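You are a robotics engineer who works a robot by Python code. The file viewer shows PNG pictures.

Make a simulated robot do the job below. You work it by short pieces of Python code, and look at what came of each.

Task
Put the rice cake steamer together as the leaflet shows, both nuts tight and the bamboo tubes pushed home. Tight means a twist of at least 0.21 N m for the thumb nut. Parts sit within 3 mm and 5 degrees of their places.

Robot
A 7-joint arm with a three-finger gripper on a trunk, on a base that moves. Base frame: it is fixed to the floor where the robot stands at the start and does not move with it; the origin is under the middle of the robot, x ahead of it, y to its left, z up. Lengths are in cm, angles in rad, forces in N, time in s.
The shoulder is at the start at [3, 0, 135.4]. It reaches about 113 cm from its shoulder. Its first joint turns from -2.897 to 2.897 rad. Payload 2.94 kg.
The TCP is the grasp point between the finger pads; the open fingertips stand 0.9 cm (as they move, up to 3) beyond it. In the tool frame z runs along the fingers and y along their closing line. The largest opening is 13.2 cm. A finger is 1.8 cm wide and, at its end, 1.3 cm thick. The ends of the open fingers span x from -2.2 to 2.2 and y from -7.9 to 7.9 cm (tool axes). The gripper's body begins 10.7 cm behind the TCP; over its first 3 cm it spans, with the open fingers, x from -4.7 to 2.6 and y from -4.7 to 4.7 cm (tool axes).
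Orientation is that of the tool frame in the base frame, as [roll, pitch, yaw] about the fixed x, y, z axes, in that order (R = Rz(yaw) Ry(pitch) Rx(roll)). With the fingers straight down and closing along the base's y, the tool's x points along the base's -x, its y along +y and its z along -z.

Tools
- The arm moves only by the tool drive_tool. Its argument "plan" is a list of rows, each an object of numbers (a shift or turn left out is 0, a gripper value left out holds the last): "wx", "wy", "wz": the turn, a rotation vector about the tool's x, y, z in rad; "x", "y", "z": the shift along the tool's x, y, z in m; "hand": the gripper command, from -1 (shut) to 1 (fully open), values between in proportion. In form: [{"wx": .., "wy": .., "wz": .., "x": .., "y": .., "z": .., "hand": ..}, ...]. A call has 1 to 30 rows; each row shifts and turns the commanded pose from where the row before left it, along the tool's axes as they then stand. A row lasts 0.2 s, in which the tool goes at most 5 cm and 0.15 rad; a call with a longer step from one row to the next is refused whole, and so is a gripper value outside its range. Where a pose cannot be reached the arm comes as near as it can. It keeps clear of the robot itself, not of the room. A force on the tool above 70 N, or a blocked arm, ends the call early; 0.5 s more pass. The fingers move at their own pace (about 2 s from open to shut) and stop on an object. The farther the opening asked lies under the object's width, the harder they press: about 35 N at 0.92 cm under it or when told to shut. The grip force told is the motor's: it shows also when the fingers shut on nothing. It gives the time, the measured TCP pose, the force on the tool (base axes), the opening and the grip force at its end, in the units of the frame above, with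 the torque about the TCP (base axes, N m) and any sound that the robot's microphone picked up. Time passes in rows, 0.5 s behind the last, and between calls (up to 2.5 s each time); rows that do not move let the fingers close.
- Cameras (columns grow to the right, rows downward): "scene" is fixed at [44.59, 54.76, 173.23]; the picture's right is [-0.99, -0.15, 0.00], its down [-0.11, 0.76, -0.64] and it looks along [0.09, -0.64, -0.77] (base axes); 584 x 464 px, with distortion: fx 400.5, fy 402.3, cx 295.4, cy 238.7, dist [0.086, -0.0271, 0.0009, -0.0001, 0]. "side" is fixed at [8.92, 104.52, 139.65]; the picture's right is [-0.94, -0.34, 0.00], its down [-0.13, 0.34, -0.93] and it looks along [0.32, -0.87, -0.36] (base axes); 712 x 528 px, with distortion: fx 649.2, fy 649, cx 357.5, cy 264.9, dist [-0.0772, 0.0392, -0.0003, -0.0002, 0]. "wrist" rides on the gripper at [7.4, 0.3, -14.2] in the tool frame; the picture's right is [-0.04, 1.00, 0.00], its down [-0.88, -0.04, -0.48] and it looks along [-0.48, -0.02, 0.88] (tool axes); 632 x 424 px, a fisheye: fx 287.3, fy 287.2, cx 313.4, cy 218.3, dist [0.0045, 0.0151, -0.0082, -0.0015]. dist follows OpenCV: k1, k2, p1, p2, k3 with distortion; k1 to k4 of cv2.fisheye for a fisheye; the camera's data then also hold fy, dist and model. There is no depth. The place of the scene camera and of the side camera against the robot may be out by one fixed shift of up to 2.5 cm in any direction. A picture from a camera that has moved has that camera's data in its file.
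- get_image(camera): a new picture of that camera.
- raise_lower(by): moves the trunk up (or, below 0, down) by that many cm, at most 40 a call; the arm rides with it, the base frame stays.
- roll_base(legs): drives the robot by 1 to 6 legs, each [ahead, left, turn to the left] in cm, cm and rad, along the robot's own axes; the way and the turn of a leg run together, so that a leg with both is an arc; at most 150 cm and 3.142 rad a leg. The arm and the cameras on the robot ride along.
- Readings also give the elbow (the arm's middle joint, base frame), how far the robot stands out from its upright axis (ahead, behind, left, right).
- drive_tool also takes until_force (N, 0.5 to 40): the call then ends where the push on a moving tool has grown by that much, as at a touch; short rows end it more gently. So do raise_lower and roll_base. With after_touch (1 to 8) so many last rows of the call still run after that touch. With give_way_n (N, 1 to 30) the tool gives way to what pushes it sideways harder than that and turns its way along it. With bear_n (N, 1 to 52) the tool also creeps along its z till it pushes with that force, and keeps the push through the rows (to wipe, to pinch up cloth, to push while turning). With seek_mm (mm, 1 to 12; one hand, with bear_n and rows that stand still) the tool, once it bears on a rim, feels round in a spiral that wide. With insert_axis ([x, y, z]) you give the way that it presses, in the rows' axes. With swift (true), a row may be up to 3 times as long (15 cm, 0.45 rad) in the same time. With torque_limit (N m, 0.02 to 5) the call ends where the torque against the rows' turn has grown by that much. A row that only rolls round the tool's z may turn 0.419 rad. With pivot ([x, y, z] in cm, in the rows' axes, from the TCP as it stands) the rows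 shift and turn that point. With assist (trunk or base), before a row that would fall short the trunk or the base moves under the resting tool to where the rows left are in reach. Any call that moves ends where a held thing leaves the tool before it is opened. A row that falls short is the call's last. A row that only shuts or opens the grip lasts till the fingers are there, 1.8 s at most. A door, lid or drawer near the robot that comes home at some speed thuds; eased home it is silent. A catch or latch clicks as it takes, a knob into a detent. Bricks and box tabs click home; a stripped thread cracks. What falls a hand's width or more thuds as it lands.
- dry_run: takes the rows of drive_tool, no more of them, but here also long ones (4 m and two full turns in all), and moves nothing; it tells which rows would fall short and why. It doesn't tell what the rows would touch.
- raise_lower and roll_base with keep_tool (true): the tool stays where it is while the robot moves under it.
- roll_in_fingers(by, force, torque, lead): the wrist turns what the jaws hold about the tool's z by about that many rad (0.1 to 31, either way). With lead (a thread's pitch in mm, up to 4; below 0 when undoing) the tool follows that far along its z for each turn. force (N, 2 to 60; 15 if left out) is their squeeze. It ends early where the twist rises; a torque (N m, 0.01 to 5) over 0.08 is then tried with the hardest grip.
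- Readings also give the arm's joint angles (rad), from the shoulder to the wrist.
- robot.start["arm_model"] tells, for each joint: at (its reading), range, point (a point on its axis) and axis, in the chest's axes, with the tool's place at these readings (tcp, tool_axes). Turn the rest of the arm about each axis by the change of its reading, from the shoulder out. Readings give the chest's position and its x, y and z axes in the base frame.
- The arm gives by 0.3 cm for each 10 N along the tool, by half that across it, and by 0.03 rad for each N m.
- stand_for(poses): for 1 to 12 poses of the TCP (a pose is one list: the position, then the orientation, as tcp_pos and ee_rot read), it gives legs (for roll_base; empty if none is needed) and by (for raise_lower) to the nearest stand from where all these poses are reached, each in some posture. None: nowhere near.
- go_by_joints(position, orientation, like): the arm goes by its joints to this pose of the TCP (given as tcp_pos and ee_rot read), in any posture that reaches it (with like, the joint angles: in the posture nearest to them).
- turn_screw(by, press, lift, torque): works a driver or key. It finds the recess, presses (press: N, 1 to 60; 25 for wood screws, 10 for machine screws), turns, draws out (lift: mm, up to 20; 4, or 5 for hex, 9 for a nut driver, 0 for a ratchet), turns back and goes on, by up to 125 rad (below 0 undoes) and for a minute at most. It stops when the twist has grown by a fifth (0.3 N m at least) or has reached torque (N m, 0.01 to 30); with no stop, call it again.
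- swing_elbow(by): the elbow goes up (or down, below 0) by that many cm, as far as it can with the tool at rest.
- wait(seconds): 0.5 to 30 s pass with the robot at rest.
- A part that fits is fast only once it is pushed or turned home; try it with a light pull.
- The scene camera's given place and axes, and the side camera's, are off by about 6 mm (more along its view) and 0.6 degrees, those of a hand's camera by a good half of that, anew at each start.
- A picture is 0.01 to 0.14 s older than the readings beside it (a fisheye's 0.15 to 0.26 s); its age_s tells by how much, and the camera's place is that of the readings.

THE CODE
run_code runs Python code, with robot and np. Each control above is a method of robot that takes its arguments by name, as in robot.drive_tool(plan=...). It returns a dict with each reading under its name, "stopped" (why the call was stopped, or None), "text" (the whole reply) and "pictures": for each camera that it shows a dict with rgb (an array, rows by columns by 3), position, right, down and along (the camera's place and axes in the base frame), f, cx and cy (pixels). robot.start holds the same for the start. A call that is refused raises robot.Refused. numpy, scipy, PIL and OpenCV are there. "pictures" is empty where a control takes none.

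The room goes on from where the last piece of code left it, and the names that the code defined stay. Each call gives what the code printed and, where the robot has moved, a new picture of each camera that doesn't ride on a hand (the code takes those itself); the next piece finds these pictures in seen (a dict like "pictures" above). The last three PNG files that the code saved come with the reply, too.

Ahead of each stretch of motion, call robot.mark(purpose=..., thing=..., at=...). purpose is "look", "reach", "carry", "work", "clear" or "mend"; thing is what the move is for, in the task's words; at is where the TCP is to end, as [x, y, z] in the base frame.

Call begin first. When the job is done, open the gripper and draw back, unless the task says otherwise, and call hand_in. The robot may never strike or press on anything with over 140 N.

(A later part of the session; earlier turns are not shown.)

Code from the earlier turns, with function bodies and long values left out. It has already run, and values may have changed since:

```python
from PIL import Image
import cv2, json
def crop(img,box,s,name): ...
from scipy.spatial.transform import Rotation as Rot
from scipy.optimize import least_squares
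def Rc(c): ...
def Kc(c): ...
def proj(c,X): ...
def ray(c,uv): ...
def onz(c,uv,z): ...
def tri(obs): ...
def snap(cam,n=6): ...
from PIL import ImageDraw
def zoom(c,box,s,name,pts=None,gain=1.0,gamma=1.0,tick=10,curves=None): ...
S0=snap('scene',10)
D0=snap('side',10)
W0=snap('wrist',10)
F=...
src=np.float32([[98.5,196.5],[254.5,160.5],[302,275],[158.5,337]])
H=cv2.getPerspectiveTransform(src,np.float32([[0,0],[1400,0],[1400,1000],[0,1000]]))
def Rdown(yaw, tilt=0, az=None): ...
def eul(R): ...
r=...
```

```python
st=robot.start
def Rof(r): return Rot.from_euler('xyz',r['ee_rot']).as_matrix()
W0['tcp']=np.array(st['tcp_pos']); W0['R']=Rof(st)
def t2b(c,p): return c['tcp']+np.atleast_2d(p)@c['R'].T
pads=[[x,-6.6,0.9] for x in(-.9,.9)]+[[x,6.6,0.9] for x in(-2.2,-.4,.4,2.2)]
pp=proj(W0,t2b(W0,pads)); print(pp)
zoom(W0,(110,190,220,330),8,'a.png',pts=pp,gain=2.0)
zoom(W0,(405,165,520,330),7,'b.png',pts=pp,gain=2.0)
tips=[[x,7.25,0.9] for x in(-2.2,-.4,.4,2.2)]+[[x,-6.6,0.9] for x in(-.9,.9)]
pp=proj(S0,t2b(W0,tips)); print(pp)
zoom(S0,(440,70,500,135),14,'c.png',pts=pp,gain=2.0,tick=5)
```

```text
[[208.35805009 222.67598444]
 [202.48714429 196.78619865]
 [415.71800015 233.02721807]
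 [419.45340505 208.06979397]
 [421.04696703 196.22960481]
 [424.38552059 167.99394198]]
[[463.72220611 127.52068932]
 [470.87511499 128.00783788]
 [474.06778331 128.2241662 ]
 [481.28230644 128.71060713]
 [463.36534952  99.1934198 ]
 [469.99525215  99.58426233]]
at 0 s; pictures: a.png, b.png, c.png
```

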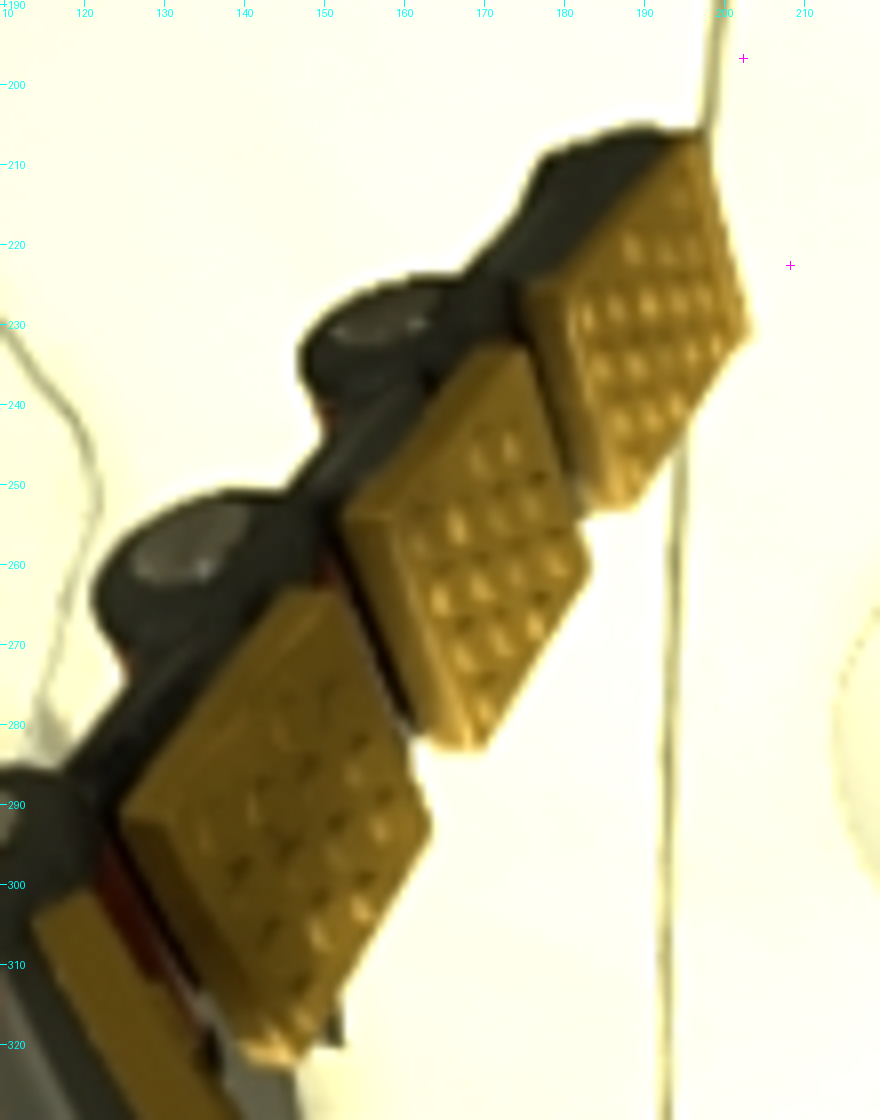

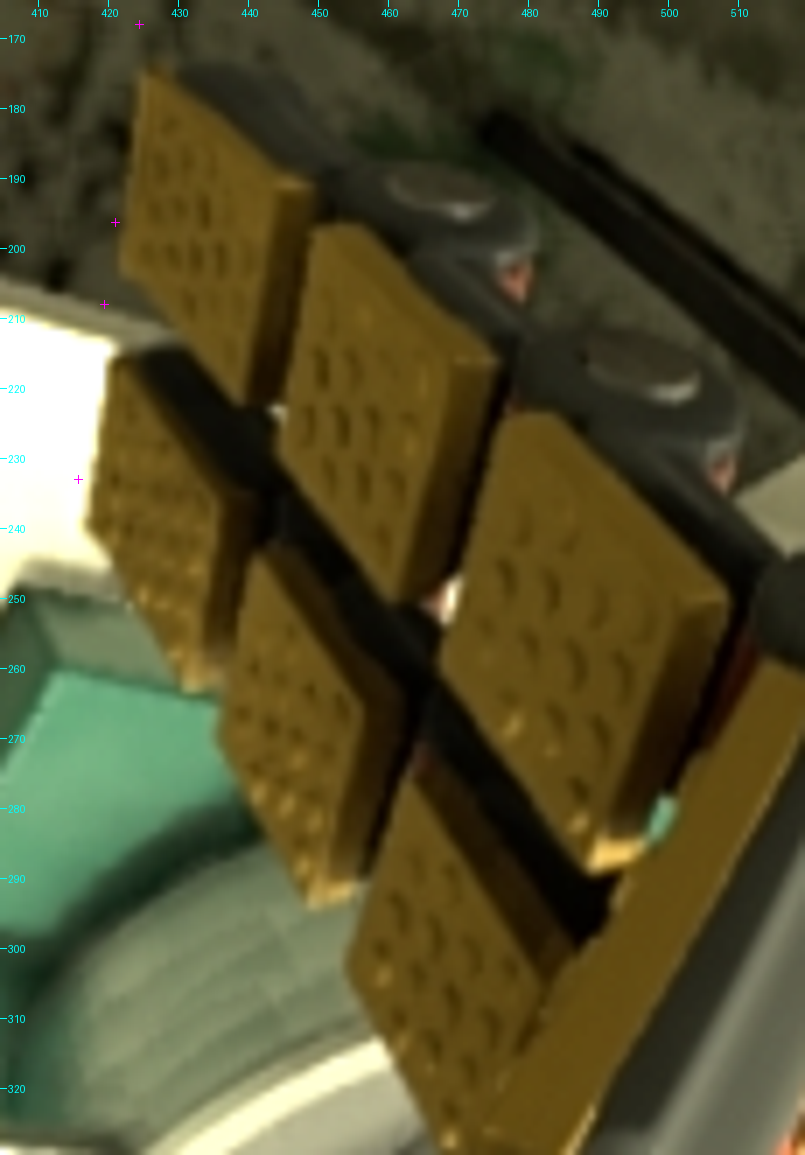

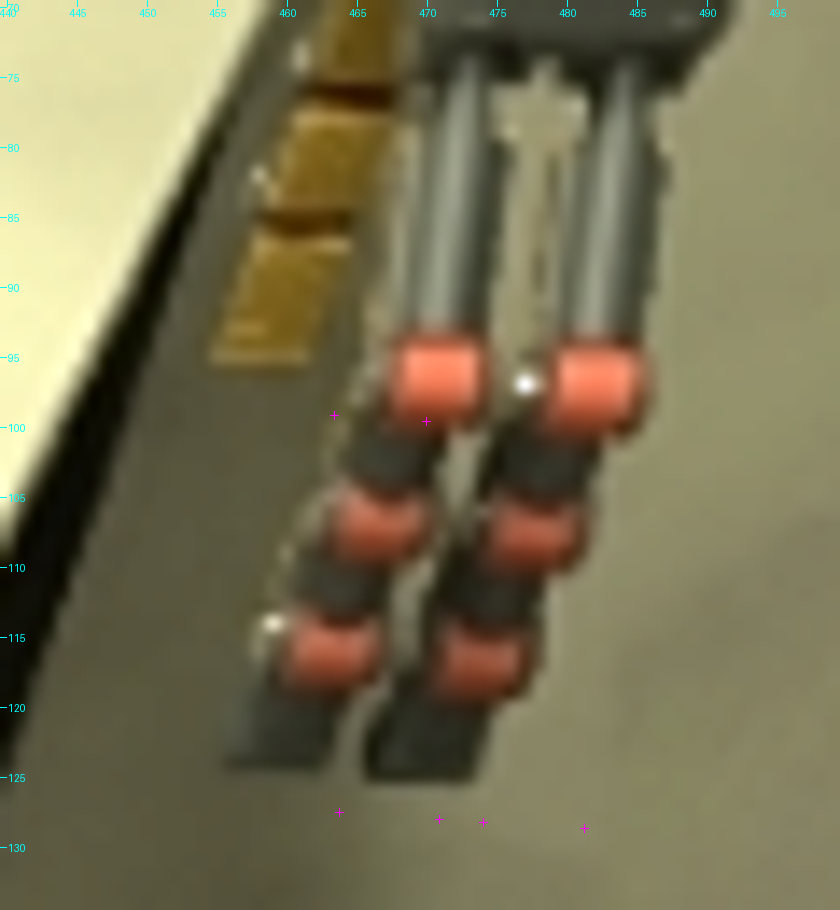

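```python
PAR={}  # name -> dict(v,prior,sig)
def par(name,v,sig=None,prior=None):
    v=np.atleast_1d(np.array(v,float))
    PAR[name]=dict(v=v.copy(),prior=v.copy() if prior is None else np.atleast_1d(np.array(prior,float)),sig=np.ones_like(v)*(50 if sig is None else np.array(sig,float)))
par('shift',[0,0,0],1.5)
for k in('scene','side'): par(k+'_p',[0,0,0],[.4,.4,.7]); par(k+'_w',[0,0,0],0.007)
par('wrist_p',[0,0,0],[.25,.25,.4]); par('wrist_w',[0,0,0],0.004)
S0['cam']='scene';D0['cam']='side';W0['cam']='wrist'
def V(): return {k:p['v'] for k,p in PAR.items()}
def cc(c,v=None):
    v=V() if v is None else v
    R=Rc(c); k=c['cam']; o=dict(c)
    o['position']=c['position']+R@v[k+'_p']+(0 if k=='wrist' else v['shift'])
    R2=R@Rot.from_rotvec(v[k+'_w']).as_matrix()
    o['right'],o['down'],o['along']=R2.T
    return o
OBS=[] # (label, cam, fn(cam_corrected,v)->residual px, sigma)
def pobs(label,c,fn,uv,sig=0.6):
    uv=np.array(uv,float)
    OBS.append((label,c,lambda C,v:(proj(C,fn(v))-uv).ravel(),sig))
def pt(name,c,uv,sig=0.6): pobs(name,c,lambda v:v[name],uv,sig)
def solve(free=None,show=True,loss='soft_l1'):
    names=list(PAR) if free is None else free
    x0=np.concatenate([PAR[k]['v'] for k in names])
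    def un(x):
        v=V();i=0
        for k in names: n=len(v[k]); v[k]=x[i:i+n]; i+=n
        return v
    def res(x,parts=False):
        v=un(x); cache={}; out=[]
        for l,c,fn,s in OBS:
            if c is not None and id(c) not in cache: cache[id(c)]=cc(c,v)
            out.append(np.atleast_1d(fn(cache.get(id(c)),v))/s)
        if parts: return out
        return np.concatenate(out+[(v[k]-PAR[k]['prior'])/PAR[k]['sig'] for k in names])
    r=least_squares(res,x0,loss=loss,f_scale=2.0,x_scale='jac')
    v=un(r.x); cov=np.linalg.inv(r.jac.T@r.jac); sd=np.sqrt(np.diag(cov)); i=0
    for k in names:
        n=len(v[k]); PAR[k]['v']=v[k].copy(); PAR[k]['sd']=sd[i:i+n]; i+=n
        if show is True or (show and k in show): print(f'{k:10s}',np.round(v[k],4 if k.endswith('_w') else 2),'+-',np.round(PAR[k]['sd'],4 if k.endswith('_w') else 2))
    bad=[(o[0],o[1].get('id',o[1]['cam']) if o[1] else None,round(float(np.sqrt(np.mean(q**2))*o[3]),2)) for o,q in zip(OBS,res(r.x,True)) if np.sqrt(np.mean(q**2))>1.6]
    print('cost',round(r.cost,1),'n',len(r.fun),'bad',bad)
for k,(a,b,c) in F.items():
    o=[(C,u) for C,u in ((S0,a),(D0,b),(W0,c)) if u is not None]
    par(k,tri(o)[0])
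    for C,u in o: pt(k,C,u)
par('tip_open',0.88,0.08)
for (x,y),uv in zip([(-.9,-6.6),(.9,-6.6),(2.2,6.6),(.4,6.6),(-.4,6.6),(-2.2,6.6)],[(203.3,231),(197.7,205.8),(424.7,174.3),(421.5,203),(420,215),(416.8,239.3)]):
    pobs('pad',W0,lambda v,x=x,y=y:t2b(W0,[x,y,v['tip_open'][0]]),uv,1.0)
for (x,y),uv in zip([(-.9,-6.6),(.9,-6.6),(-1.3,7.7),(1.3,7.7)],[(454.6,95.4),(461.3,95.6),(459.2,124.6),(469.6,125.5)]):
    pobs('padS',S0,lambda v,x=x,y=y:t2b(W0,[x,y,v['tip_open'][0]]),uv,0.8)
solve()
nv=np.array([.95,-.312,0]);uv_=np.array([.312,.95,0])
zt=V()['screwL'][2]-0.3
for C,L in((S0,[(266,463),(345,297),(414,156)]),(D0,[(233,456),(390,354),(494,285)]),(W0,[(205,155),(350,190),(420,212)])):
    print([np.round(onz(cc(C),uv,zt)@nv,1) for uv in L])
```

```text
shift      [-1.24 -0.11 -0.79] +- [0.68 1.01 0.75]
scene_p    [ 0.1   0.   -0.05] +- [0.35 0.37 0.55]
scene_w    [-0.0034  0.0089  0.0015] +- [0.0042 0.0052 0.0038]
side_p     [-0.01  0.06  0.11] +- [0.34 0.38 0.6 ]
side_w     [-0.0035  0.0015  0.0013] +- [0.0042 0.0042 0.005 ]
wrist_p    [ 0.14 -0.44  0.38] +- [0.08 0.07 0.1 ]
wrist_w    [ 0.0001 -0.0003  0.0038] +- [0.0034 0.0037 0.0029]
knobtop    [ 70.7  -74.67  81.03] +- [0.6  0.41 0.46]
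noz1       [ 40.62 -61.77  81.91] +- [0.31 0.23 0.37]
noz2       [ 46.27 -63.08  81.82] +- [0.36 0.25 0.39]
noz3       [ 51.98 -64.34  81.87] +- [0.41 0.28 0.4 ]
ear1       [ 34.02 -60.34  78.21] +- [0.27 0.22 0.4 ]
ear2       [ 58.71 -65.73  78.17] +- [0.51 0.32 0.48]
nutA       [ 36.32 -39.88  79.8 ] +- [0.26 0.18 0.35]
nutB       [55.7   2.18 80.02] +- [0.41 0.65 0.44]
studA      [ 47.76 -33.86  93.83] +- [0.35 0.53 0.36]
studB      [ 55.88 -10.06  93.82] +- [0.4  0.59 0.38]
tube1      [ 66.82 -49.    94.45] +- [0.54 0.64 0.44]
tube2      [ 69.07 -42.36  94.5 ] +- [0.55 0.62 0.44]
tube3      [ 71.29 -35.66  94.48] +- [0.56 0.6  0.44]
baseFR     [ 36.45 -32.42  82.16] +- [0.26 0.2  0.33]
baseFL     [45.75 -4.37 82.23] +- [0.34 0.61 0.39]
baseBL     [ 67.29 -11.58  82.11] +- [0.49 0.62 0.47]
screwL     [56.87 -6.48 78.23] +- [0.41 0.62 0.45]
rack_b     [ 69.42 -31.29  78.19] +- [0.54 0.61 0.52]
tip_open   [0.85] +- [0.08]
cost 9.2 n 182 bad []
[np.float64(37.3), np.float64(37.1), np.float64(36.8)]
[np.float64(37.1), np.float64(36.7), np.float64(36.5)]
[np.float64(36.4), np.float64(36.3), np.float64(36.7)]
at 0 s; pictures: none, as the robot has not moved
```

```python
LAST={'r':st}
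def show(r):
    if 'tcp_pos' in r: LAST['r']=r
    keys=['stopped','clock','tcp_pos','ee_rot','contact_force','wrist_torque','grip_width','gripper_force']
    print({k:r.get(k) for k in keys})
    known=('clock','tcp_pos','ee_rot','contact_force','wrist_torque','grip_width','gripper_force','elbow','stands out','chest axes','chest position','trunk travel','robot x')
    for l in r['text'].split('\n'):
        if not l.startswith(known): print('   ',l)
    return r
def cur(): return np.array(LAST['r']['tcp_pos'],float),Rof(LAST['r'])
NW=[0]
def wsnap(n=6):
    c=snap('wrist',n); c['cam']='wrist'; c['tcp'],c['R']=cur(); c['grip']=LAST['r']['grip_width']; NW[0]+=1; c['id']='W%d'%NW[0]; return c
def fsnap(cam,n=8):
    c=snap(cam,n); c['cam']=cam; c['tcp'],c['R']=cur(); c['grip']=LAST['r']['grip_width']; return c
def hcmd(w): return float(np.clip(w/13.2*2-1,-1,1))
from scipy.spatial.transform import Slerp
def path(wps,R1=None,step=4.5,rstep=0.13,hand=None,hfrom=0.0,rspan=(0,1),blend=5,p0=None,R0=None,ease=True):
    pc,Rcur=cur(); p0=pc if p0 is None else p0; R0=Rcur if R0 is None else R0
    R1=R0 if R1 is None else R1
    P=[p0]+[np.array(w,float) for w in wps]
    Q=[P[0]]
    for i in range(1,len(P)-1):
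        a,b,c=P[i-1],P[i],P[i+1]; la=np.linalg.norm(a-b); lc=np.linalg.norm(c-b)
        d=min(blend,la*(0.5 if i>1 else 0.6),lc*(0.5 if i<len(P)-2 else 0.6))
        A=b+(a-b)/la*d; C=b+(c-b)/lc*d
        for t in np.linspace(0,1,12): Q.append((1-t)**2*A+2*t*(1-t)*b+t*t*C)
    Q.append(P[-1]); Q=np.array(Q)
    s=np.r_[0,np.cumsum(np.linalg.norm(np.diff(Q,axis=0),axis=1)+1e-9)]; L=s[-1]
    rv=Rot.from_matrix(R0.T@R1).as_rotvec(); ang=np.linalg.norm(rv)
    n=max(1,int(np.ceil(max(L/step,ang/rstep/(rspan[1]-rspan[0])))))
    w=np.ones(n)
    if ease and n>=2: w=np.r_[0.35,0.7,np.ones(max(n-2,0)),0.7,0.3]; 
    t=np.cumsum(w)/w.sum()
    rows=[];p,R=p0,R0
    for ti in t:
        pn=np.array([np.interp(ti*L,s,Q[:,k]) for k in range(3)])
        Rn=R0@Rot.from_rotvec(rv*np.clip((ti-rspan[0])/(rspan[1]-rspan[0]),0,1)).as_matrix()
        d=R.T@(pn-p)/100; ww=Rot.from_matrix(R.T@Rn).as_rotvec()
        row=dict(x=d[0],y=d[1],z=d[2],wx=ww[0],wy=ww[1],wz=ww[2])
        row={k:float(x) for k,x in row.items()}
        if hand is not None and ti>=hfrom: row['hand']=float(hand)
        rows.append(row); p,R=pn,Rn
    return rows
def go(rows,**kw): return show(robot.drive_tool(plan=rows,**kw))
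robot.mark(purpose='reach',thing='steamer plate',at=[6.3,-85.4,110])
r=show(robot.roll_base(legs=[[-5.4,-35.1,0]]))
print(r['robot x, y, heading'],r['chest position'])
W1=wsnap(); zoom(W1,(0,0,632,424),2,'a.png',tick=50)
```

```text
{'stopped': None, 'clock': 3.1, 'tcp_pos': [6.41, -83.45, 110.06], 'ee_rot': [3.141, -0.002, 3.14], 'contact_force': [-0.4, -0.6, 0.3], 'wrist_torque': [0.0, 0.0, -0.02], 'grip_width': 13.19, 'gripper_force': 0.0}
    joint angles: [1.398, 0.182, 0.679, 1.679, -0.002, 0.602, -1.398]
[-5.41, -32.93, 0.003] [-5.27, -33.53, 135.3]
at 3 s; pictures: scene, side, a.png
```

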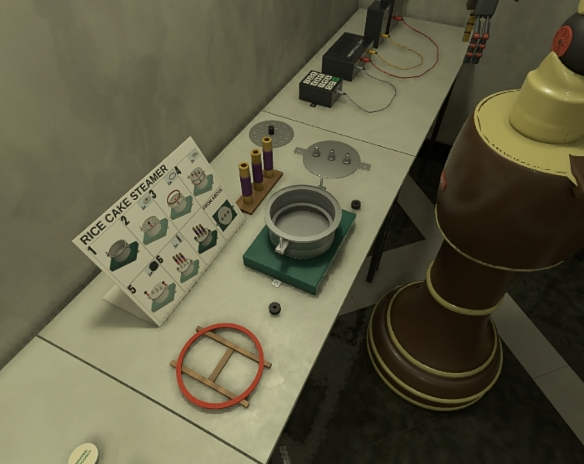

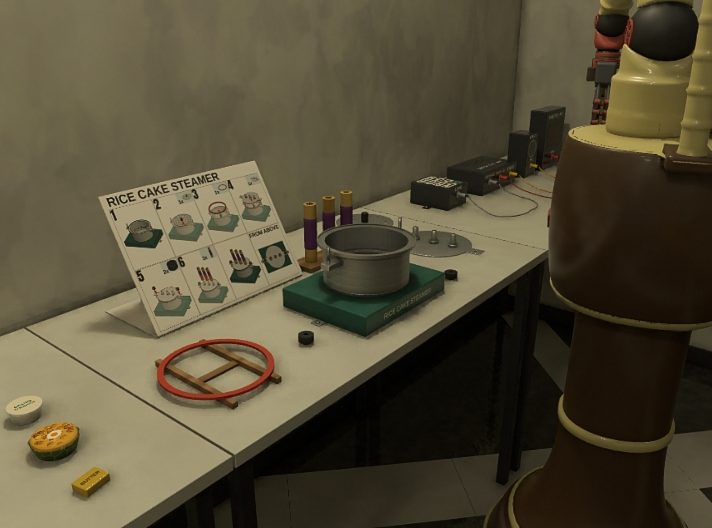

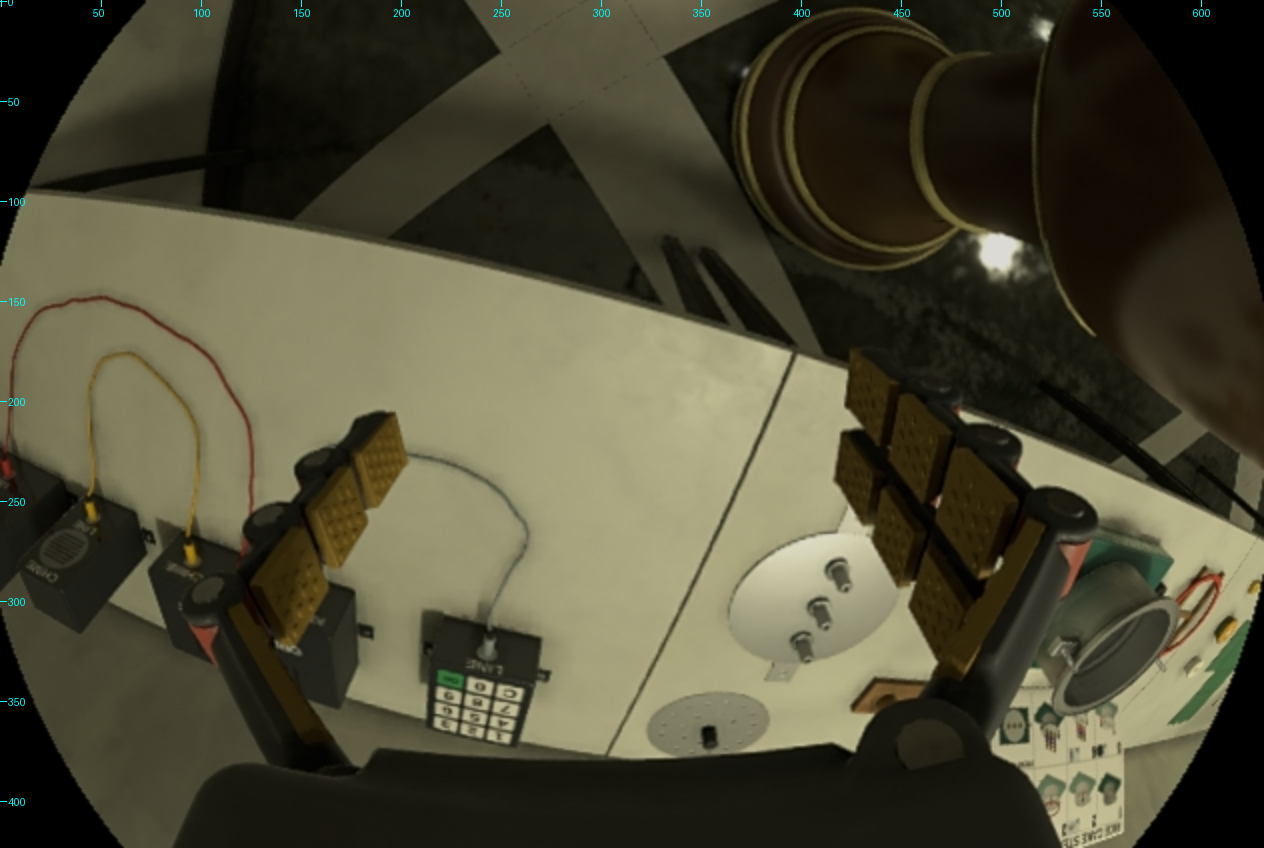

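```python
Rg=Rdown(-0.4)
rows=path([[70.7,-74.7,110],[70.7,-74.7,101]],Rg,step=10,rstep=.3,blend=0.1)
print(robot.dry_run(plan=rows)['text'])
robot.mark(purpose='reach',thing='steamer plate',at=[70.7,-74.7,81.5])
r=go(path([[42,-74,110]],Rdown(-0.2),hand=hcmd(7.5)))
W2=wsnap(); zoom(W2,(0,0,632,424),2,'a.png',tick=50)
S2=fsnap('scene'); D2=fsnap('side')
```

```text
every row is in reach
{'stopped': None, 'clock': 6.5, 'tcp_pos': [41.81, -73.81, 110.03], 'ee_rot': [3.14, -0.001, 2.949], 'contact_force': [0.3, 0.5, 0.8], 'wrist_torque': [-0.01, -0.02, 0.0], 'grip_width': 7.52, 'gripper_force': 0.0}
    joint angles: [0.747, 0.375, 0.593, 1.449, 0.003, 0.723, -0.553]
    joints allow a turn about the tool's z of: [3.491, -2.443]
at 6 s; pictures: scene, side, a.png
```

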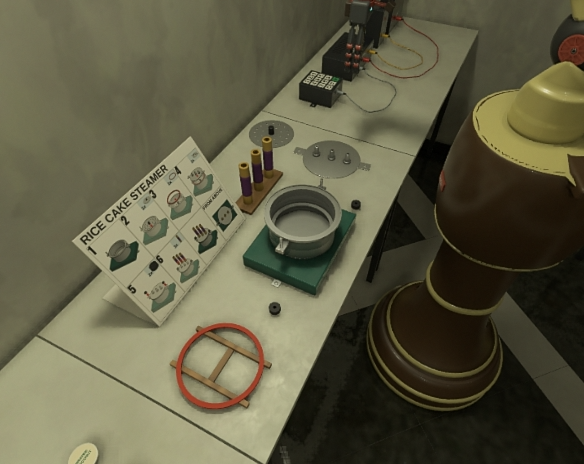

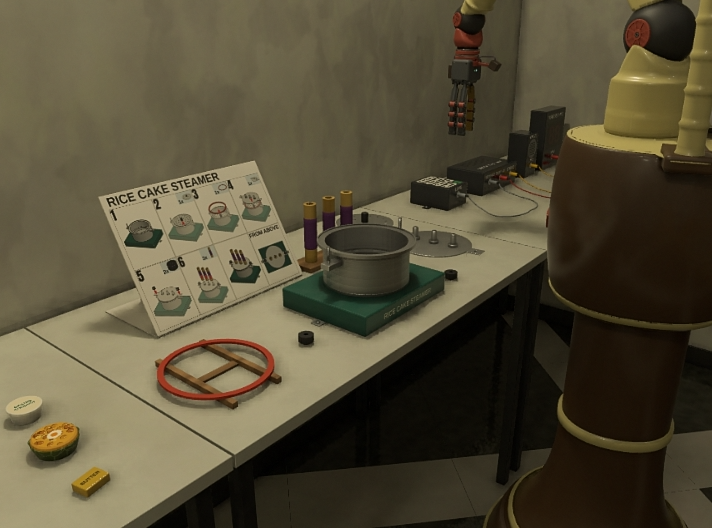

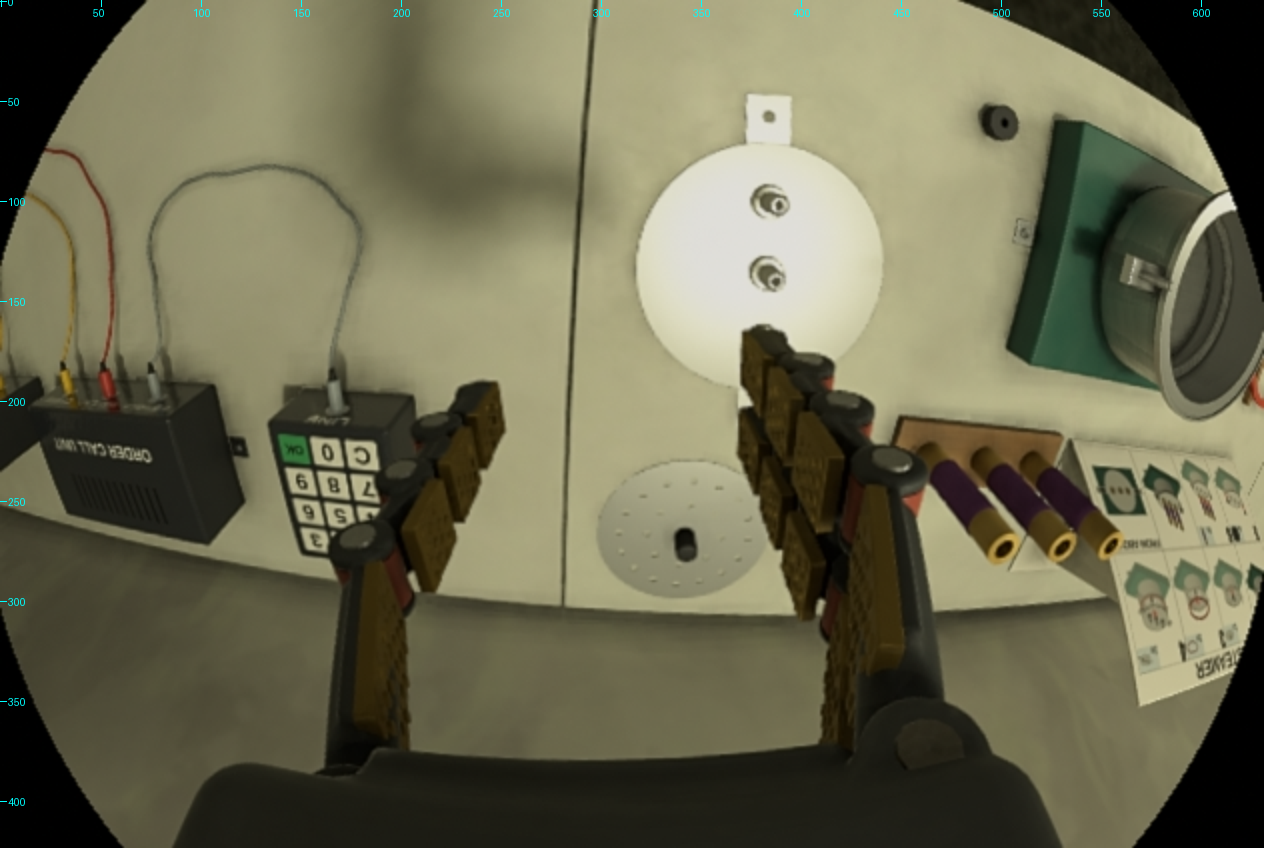

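```python
names=list(F)
def pred(c,ns=None):
    ns=names if ns is None else ns
    return proj(cc(c),[V()[k] for k in ns])
zoom(W2,(310,35,530,195),6,'a.png',pts=pred(W2),gain=.95,gamma=1.3)
zoom(W2,(220,150,400,305),6,'b.png',pts=pred(W2),gain=1.3,gamma=.8)
zoom(W2,(440,85,632,295),6,'c.png',pts=pred(W2),gain=1.3)
```

```text
at 6 s; pictures: a.png, b.png, c.png
```

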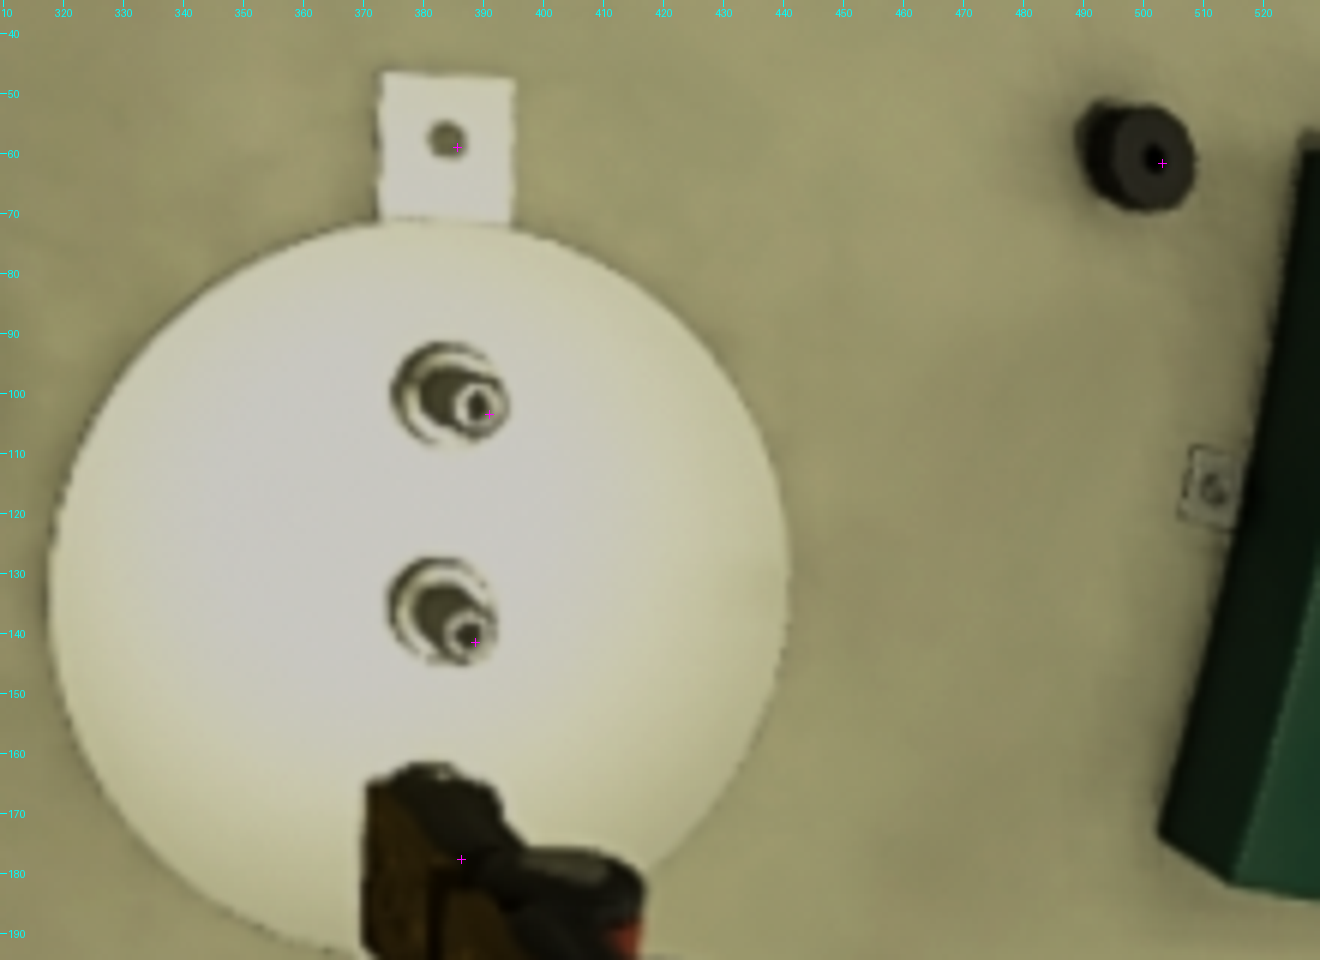

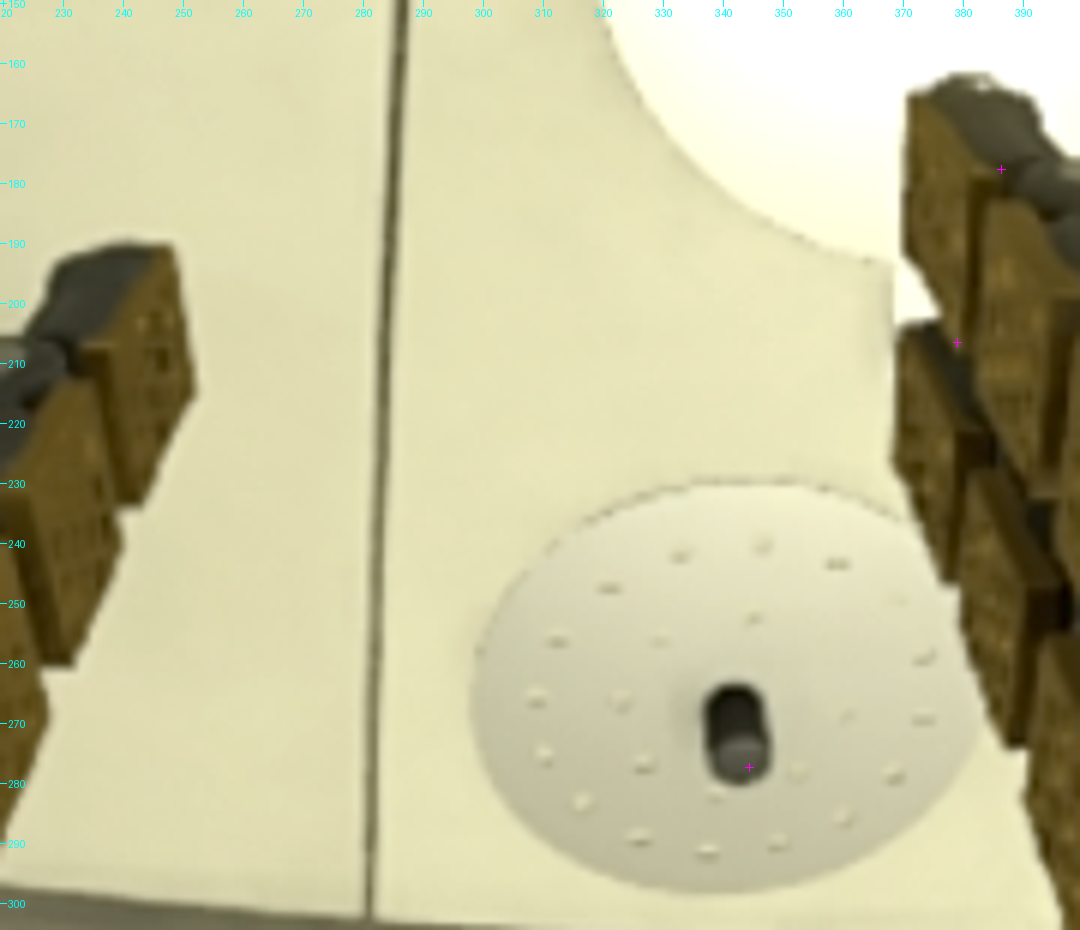

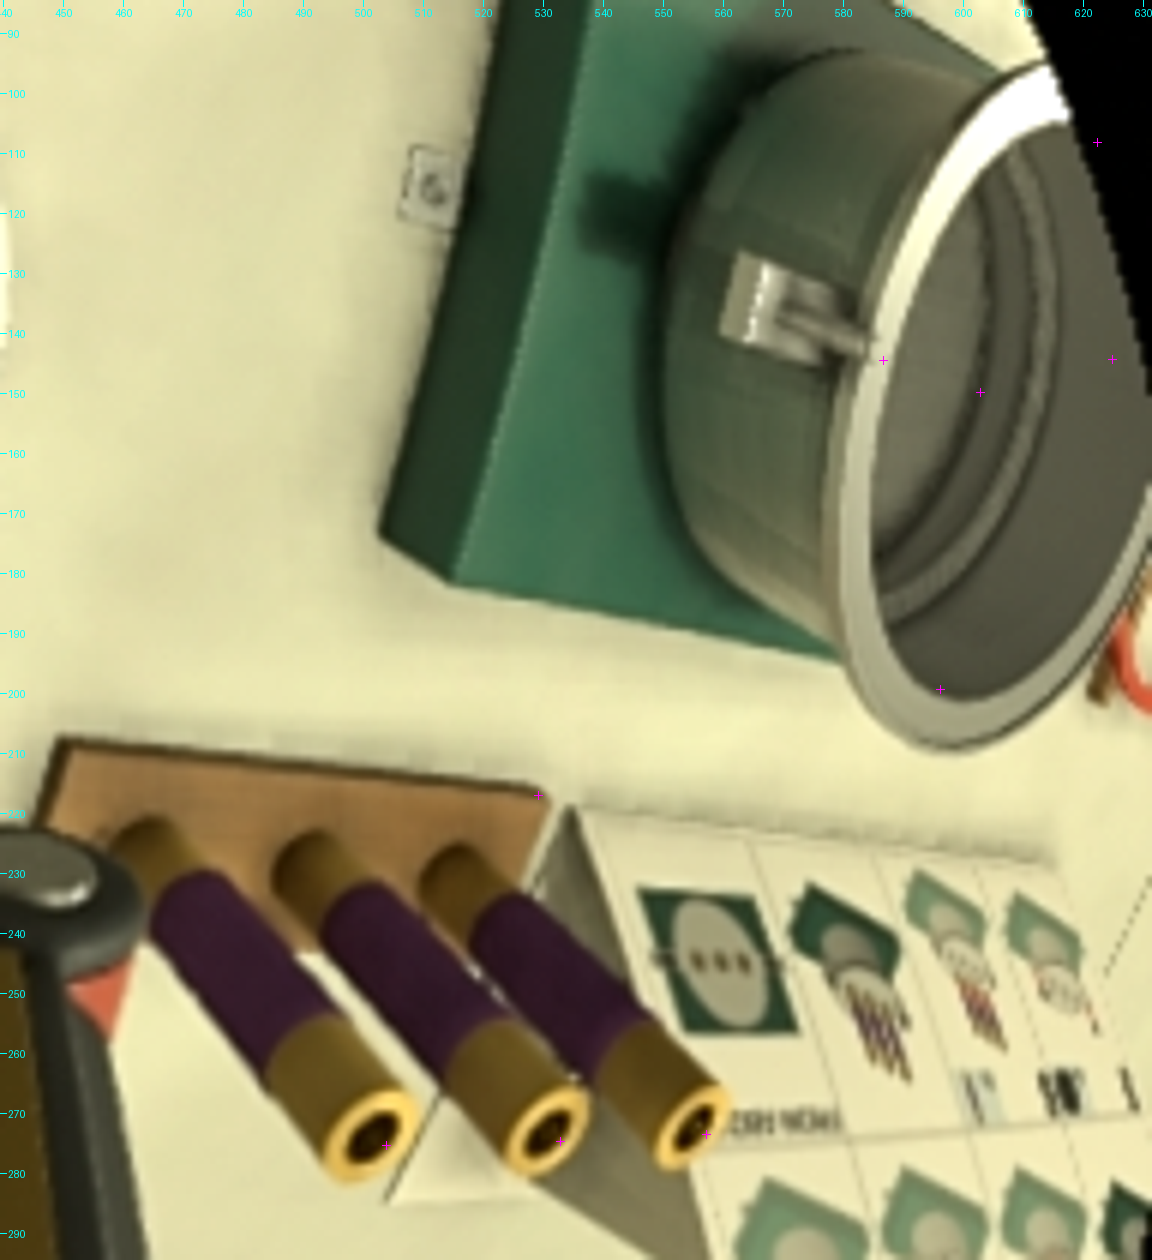

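```python
def regview(c):
    par(c['id']+'_p',[0,0,0],0.04); par(c['id']+'_w',[0,0,0],0.001)
def cc(c,v=None):
    v=V() if v is None else v
    R=Rc(c); k=c['cam']; o=dict(c); dp=v[k+'_p']; dw=v[k+'_w']
    i=c.get('id')
    if i and i+'_p' in v: dp=dp+v[i+'_p']; dw=dw+v[i+'_w']
    o['position']=c['position']+R@dp+(0 if k=='wrist' else v['shift'])
    o['right'],o['down'],o['along']=(R@Rot.from_rotvec(dw).as_matrix()).T
    return o
W0['id']='W0'
for c in (W0,W1,W2): regview(c)
for k,uv in dict(ear1=(384,57.6),noz1=(389.3,102.2),noz2=(387.5,140.3),nutA=(501.8,60.6),knobtop=(343,276.2),tube1=(501.5,273.8),tube2=(530.7,273),tube3=(554.8,272.2)).items(): pt(k,W2,uv,0.4)
par('screwR',onz(cc(W2),(511.5,116),78.2)); pt('screwR',W2,(511.5,116)); pt('screwR',W0,(379,288))
par('baseBR',onz(cc(W2),(514.5,181.8),82.1)); pt('baseBR',W2,(514.5,181.8)); pt('baseBR',W0,(367.5,335.5))
par('tip75',2.6,1)
for (x,y),uv in zip([(-.9,-1),(.9,-1),(2.2,1),(.4,1),(-.4,1),(-2.2,1)],[(252.2,215),(248.4,190.3),(370.8,165),(370,192.3),(369.3,204),(368.2,227)]):
    pobs('pad75',W2,lambda v,x=x,y=y:t2b(W2,[x,y*3.76,v['tip75'][0]]),uv,1.0)
solve(show=[k for k in PAR if not k.startswith('W')])
zoom(W1,(310,250,470,385),7,'a.png',pts=pred(W1),gain=1.2)
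zoom(D2,(425,50,505,145),10,'b.png',pts=proj(cc(D2),t2b(D2,[[x,y,V()['tip75'][0]] for x,y in[(-2.2,4.6),(-.4,4.6),(.4,4.6),(2.2,4.6),(-.9,-3.76),(.9,-3.76)]])),gain=1.8)
```

```text
shift      [-1.14 -0.38 -0.97] +- [0.62 0.69 0.63]
scene_p    [ 0.12  0.   -0.11] +- [0.35 0.36 0.53]
scene_w    [-0.004   0.0102  0.0008] +- [0.004  0.0045 0.0031]
side_p     [-0.04  0.07  0.25] +- [0.34 0.37 0.55]
side_w     [-0.0037  0.0027 -0.0008] +- [0.0037 0.0037 0.0044]
wrist_p    [ 0.21 -0.36  0.42] +- [0.07 0.08 0.1 ]
wrist_w    [0.0013 0.0002 0.0055] +- [0.0029 0.0031 0.0022]
knobtop    [ 70.58 -74.74  80.9 ] +- [0.24 0.14 0.26]
noz1       [ 40.52 -61.81  81.85] +- [0.12 0.1  0.19]
noz2       [ 46.19 -63.07  81.77] +- [0.13 0.11 0.2 ]
noz3       [ 51.87 -64.36  81.8 ] +- [0.21 0.19 0.23]
ear1       [ 33.9  -60.36  78.18] +- [0.12 0.11 0.19]
ear2       [ 58.58 -65.76  78.1 ] +- [0.3  0.22 0.32]
nutA       [ 36.27 -39.9   79.77] +- [0.14 0.15 0.17]
nutB       [55.6   1.99 79.88] +- [0.27 0.44 0.39]
studA      [ 47.7  -34.01  93.69] +- [0.21 0.49 0.3 ]
studB      [ 55.82 -10.27  93.64] +- [0.26 0.45 0.33]
tube1      [ 66.76 -49.23  94.22] +- [0.21 0.17 0.2 ]
tube2      [ 68.99 -42.6   94.24] +- [0.22 0.2  0.2 ]
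tube3      [ 71.27 -35.99  94.19] +- [0.22 0.23 0.21]
baseFR     [ 36.39 -32.46  82.15] +- [0.17 0.17 0.2 ]
baseFL     [45.67 -4.54 82.12] +- [0.24 0.44 0.35]
baseBL     [ 67.19 -11.79  81.93] +- [0.3  0.47 0.39]
screwL     [56.77 -6.67 78.09] +- [0.27 0.45 0.39]
rack_b     [ 69.31 -31.47  78.02] +- [0.31 0.54 0.41]
tip_open   [0.85] +- [0.08]
screwR     [ 46.63 -37.35  78.04] +- [0.2  0.2  0.29]
baseBR     [ 57.8  -39.63  82.2 ] +- [0.24 0.21 0.29]
tip75      [2.84] +- [0.15]
cost 16.0 n 243 bad []
at 6 s; pictures: a.png, b.png
```

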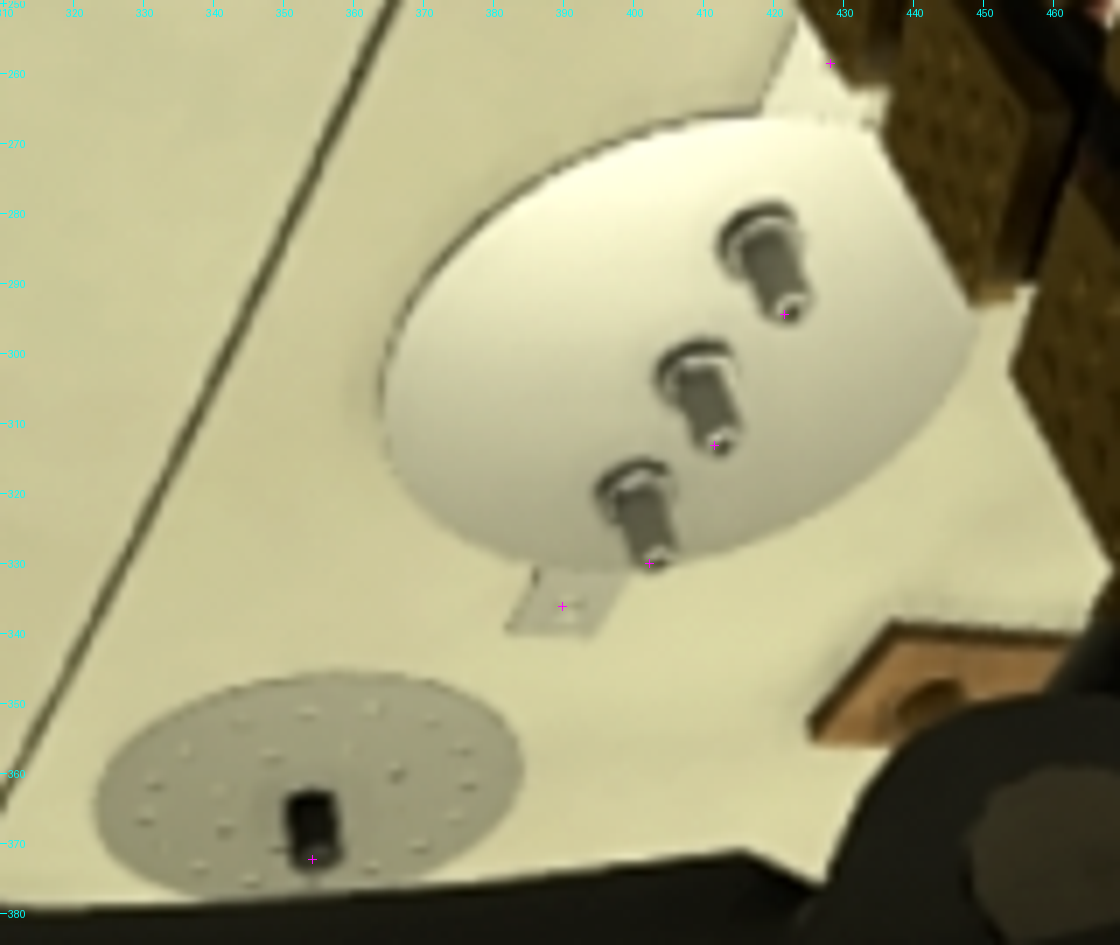

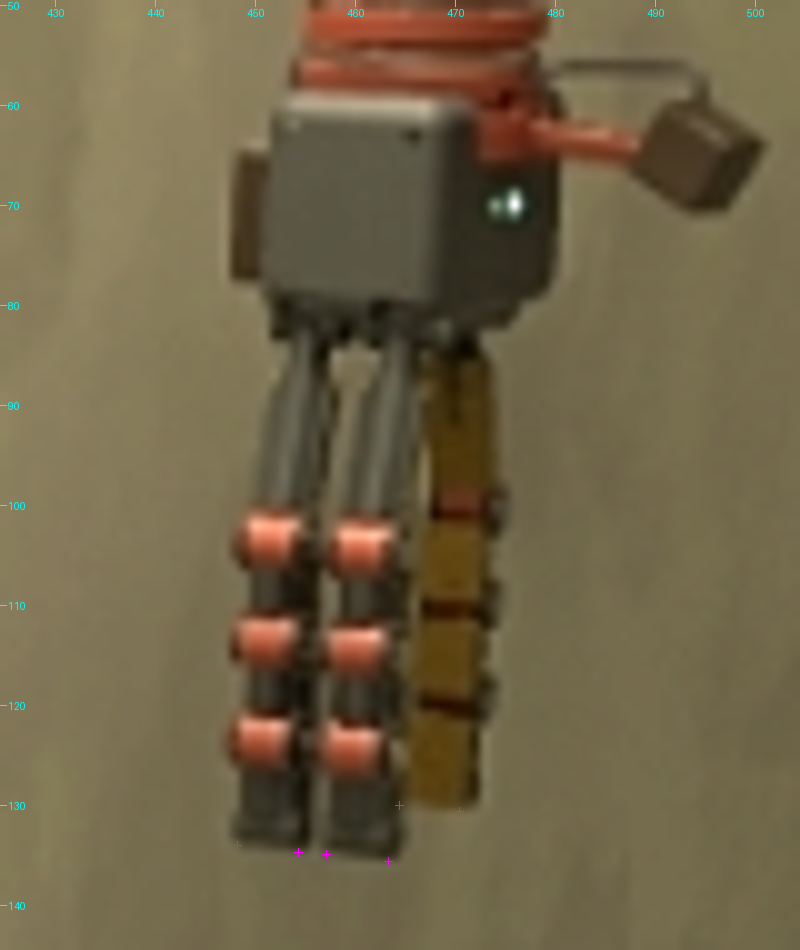

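```python
for k,uv in dict(noz1=(422.2,294.2),noz2=(412,313.2),noz3=(403,329.6),ear2=(390.3,336.2),knobtop=(354.3,372)).items(): pt(k,W1,uv,0.6)
r=go(path([[69.5,-74.4,110]],Rdown(-0.4),hand=hcmd(4.6)))
W3=wsnap(); S3=fsnap('scene'); D3=fsnap('side')
r=show(robot.raise_lower(by=-20))
print(r['chest position'],r['trunk travel left (down, up)'])
W4=wsnap(); S4=fsnap('scene'); D4=fsnap('side')
zoom(W3,(0,0,632,424),2,'a.png',tick=50,pts=pred(W3))
zoom(W4,(0,0,632,424),2,'b.png',tick=50,pts=pred(W4))
```

```text
{'stopped': None, 'clock': 8.7, 'tcp_pos': [69.43, -74.89, 110.32], 'ee_rot': [-3.14, -0.001, 2.732], 'contact_force': [0.8, -0.7, 0.2], 'wrist_torque': [0.0, 0.01, -0.01], 'grip_width': 4.65, 'gripper_force': 0.0}
    joint angles: [0.527, 1.063, 0.206, 0.675, 0.002, 1.194, -0.117]
    joints allow a turn about the tool's z of: [3.142, -2.793]
{'stopped': None, 'clock': 12.0, 'tcp_pos': [69.38, -74.85, 90.24], 'ee_rot': [3.141, 0.0, 2.732], 'contact_force': [-0.3, 0.4, 0.2], 'wrist_torque': [0.0, -0.01, -0.03], 'grip_width': 4.65, 'gripper_force': 0.1}
    joint angles: [0.527, 1.063, 0.223, 0.656, 0.002, 1.194, -0.119]
[-4.72, -33.5, 115.45] [-21.7, 32.3]
at 12 s; pictures: scene, side, a.png, b.png
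```

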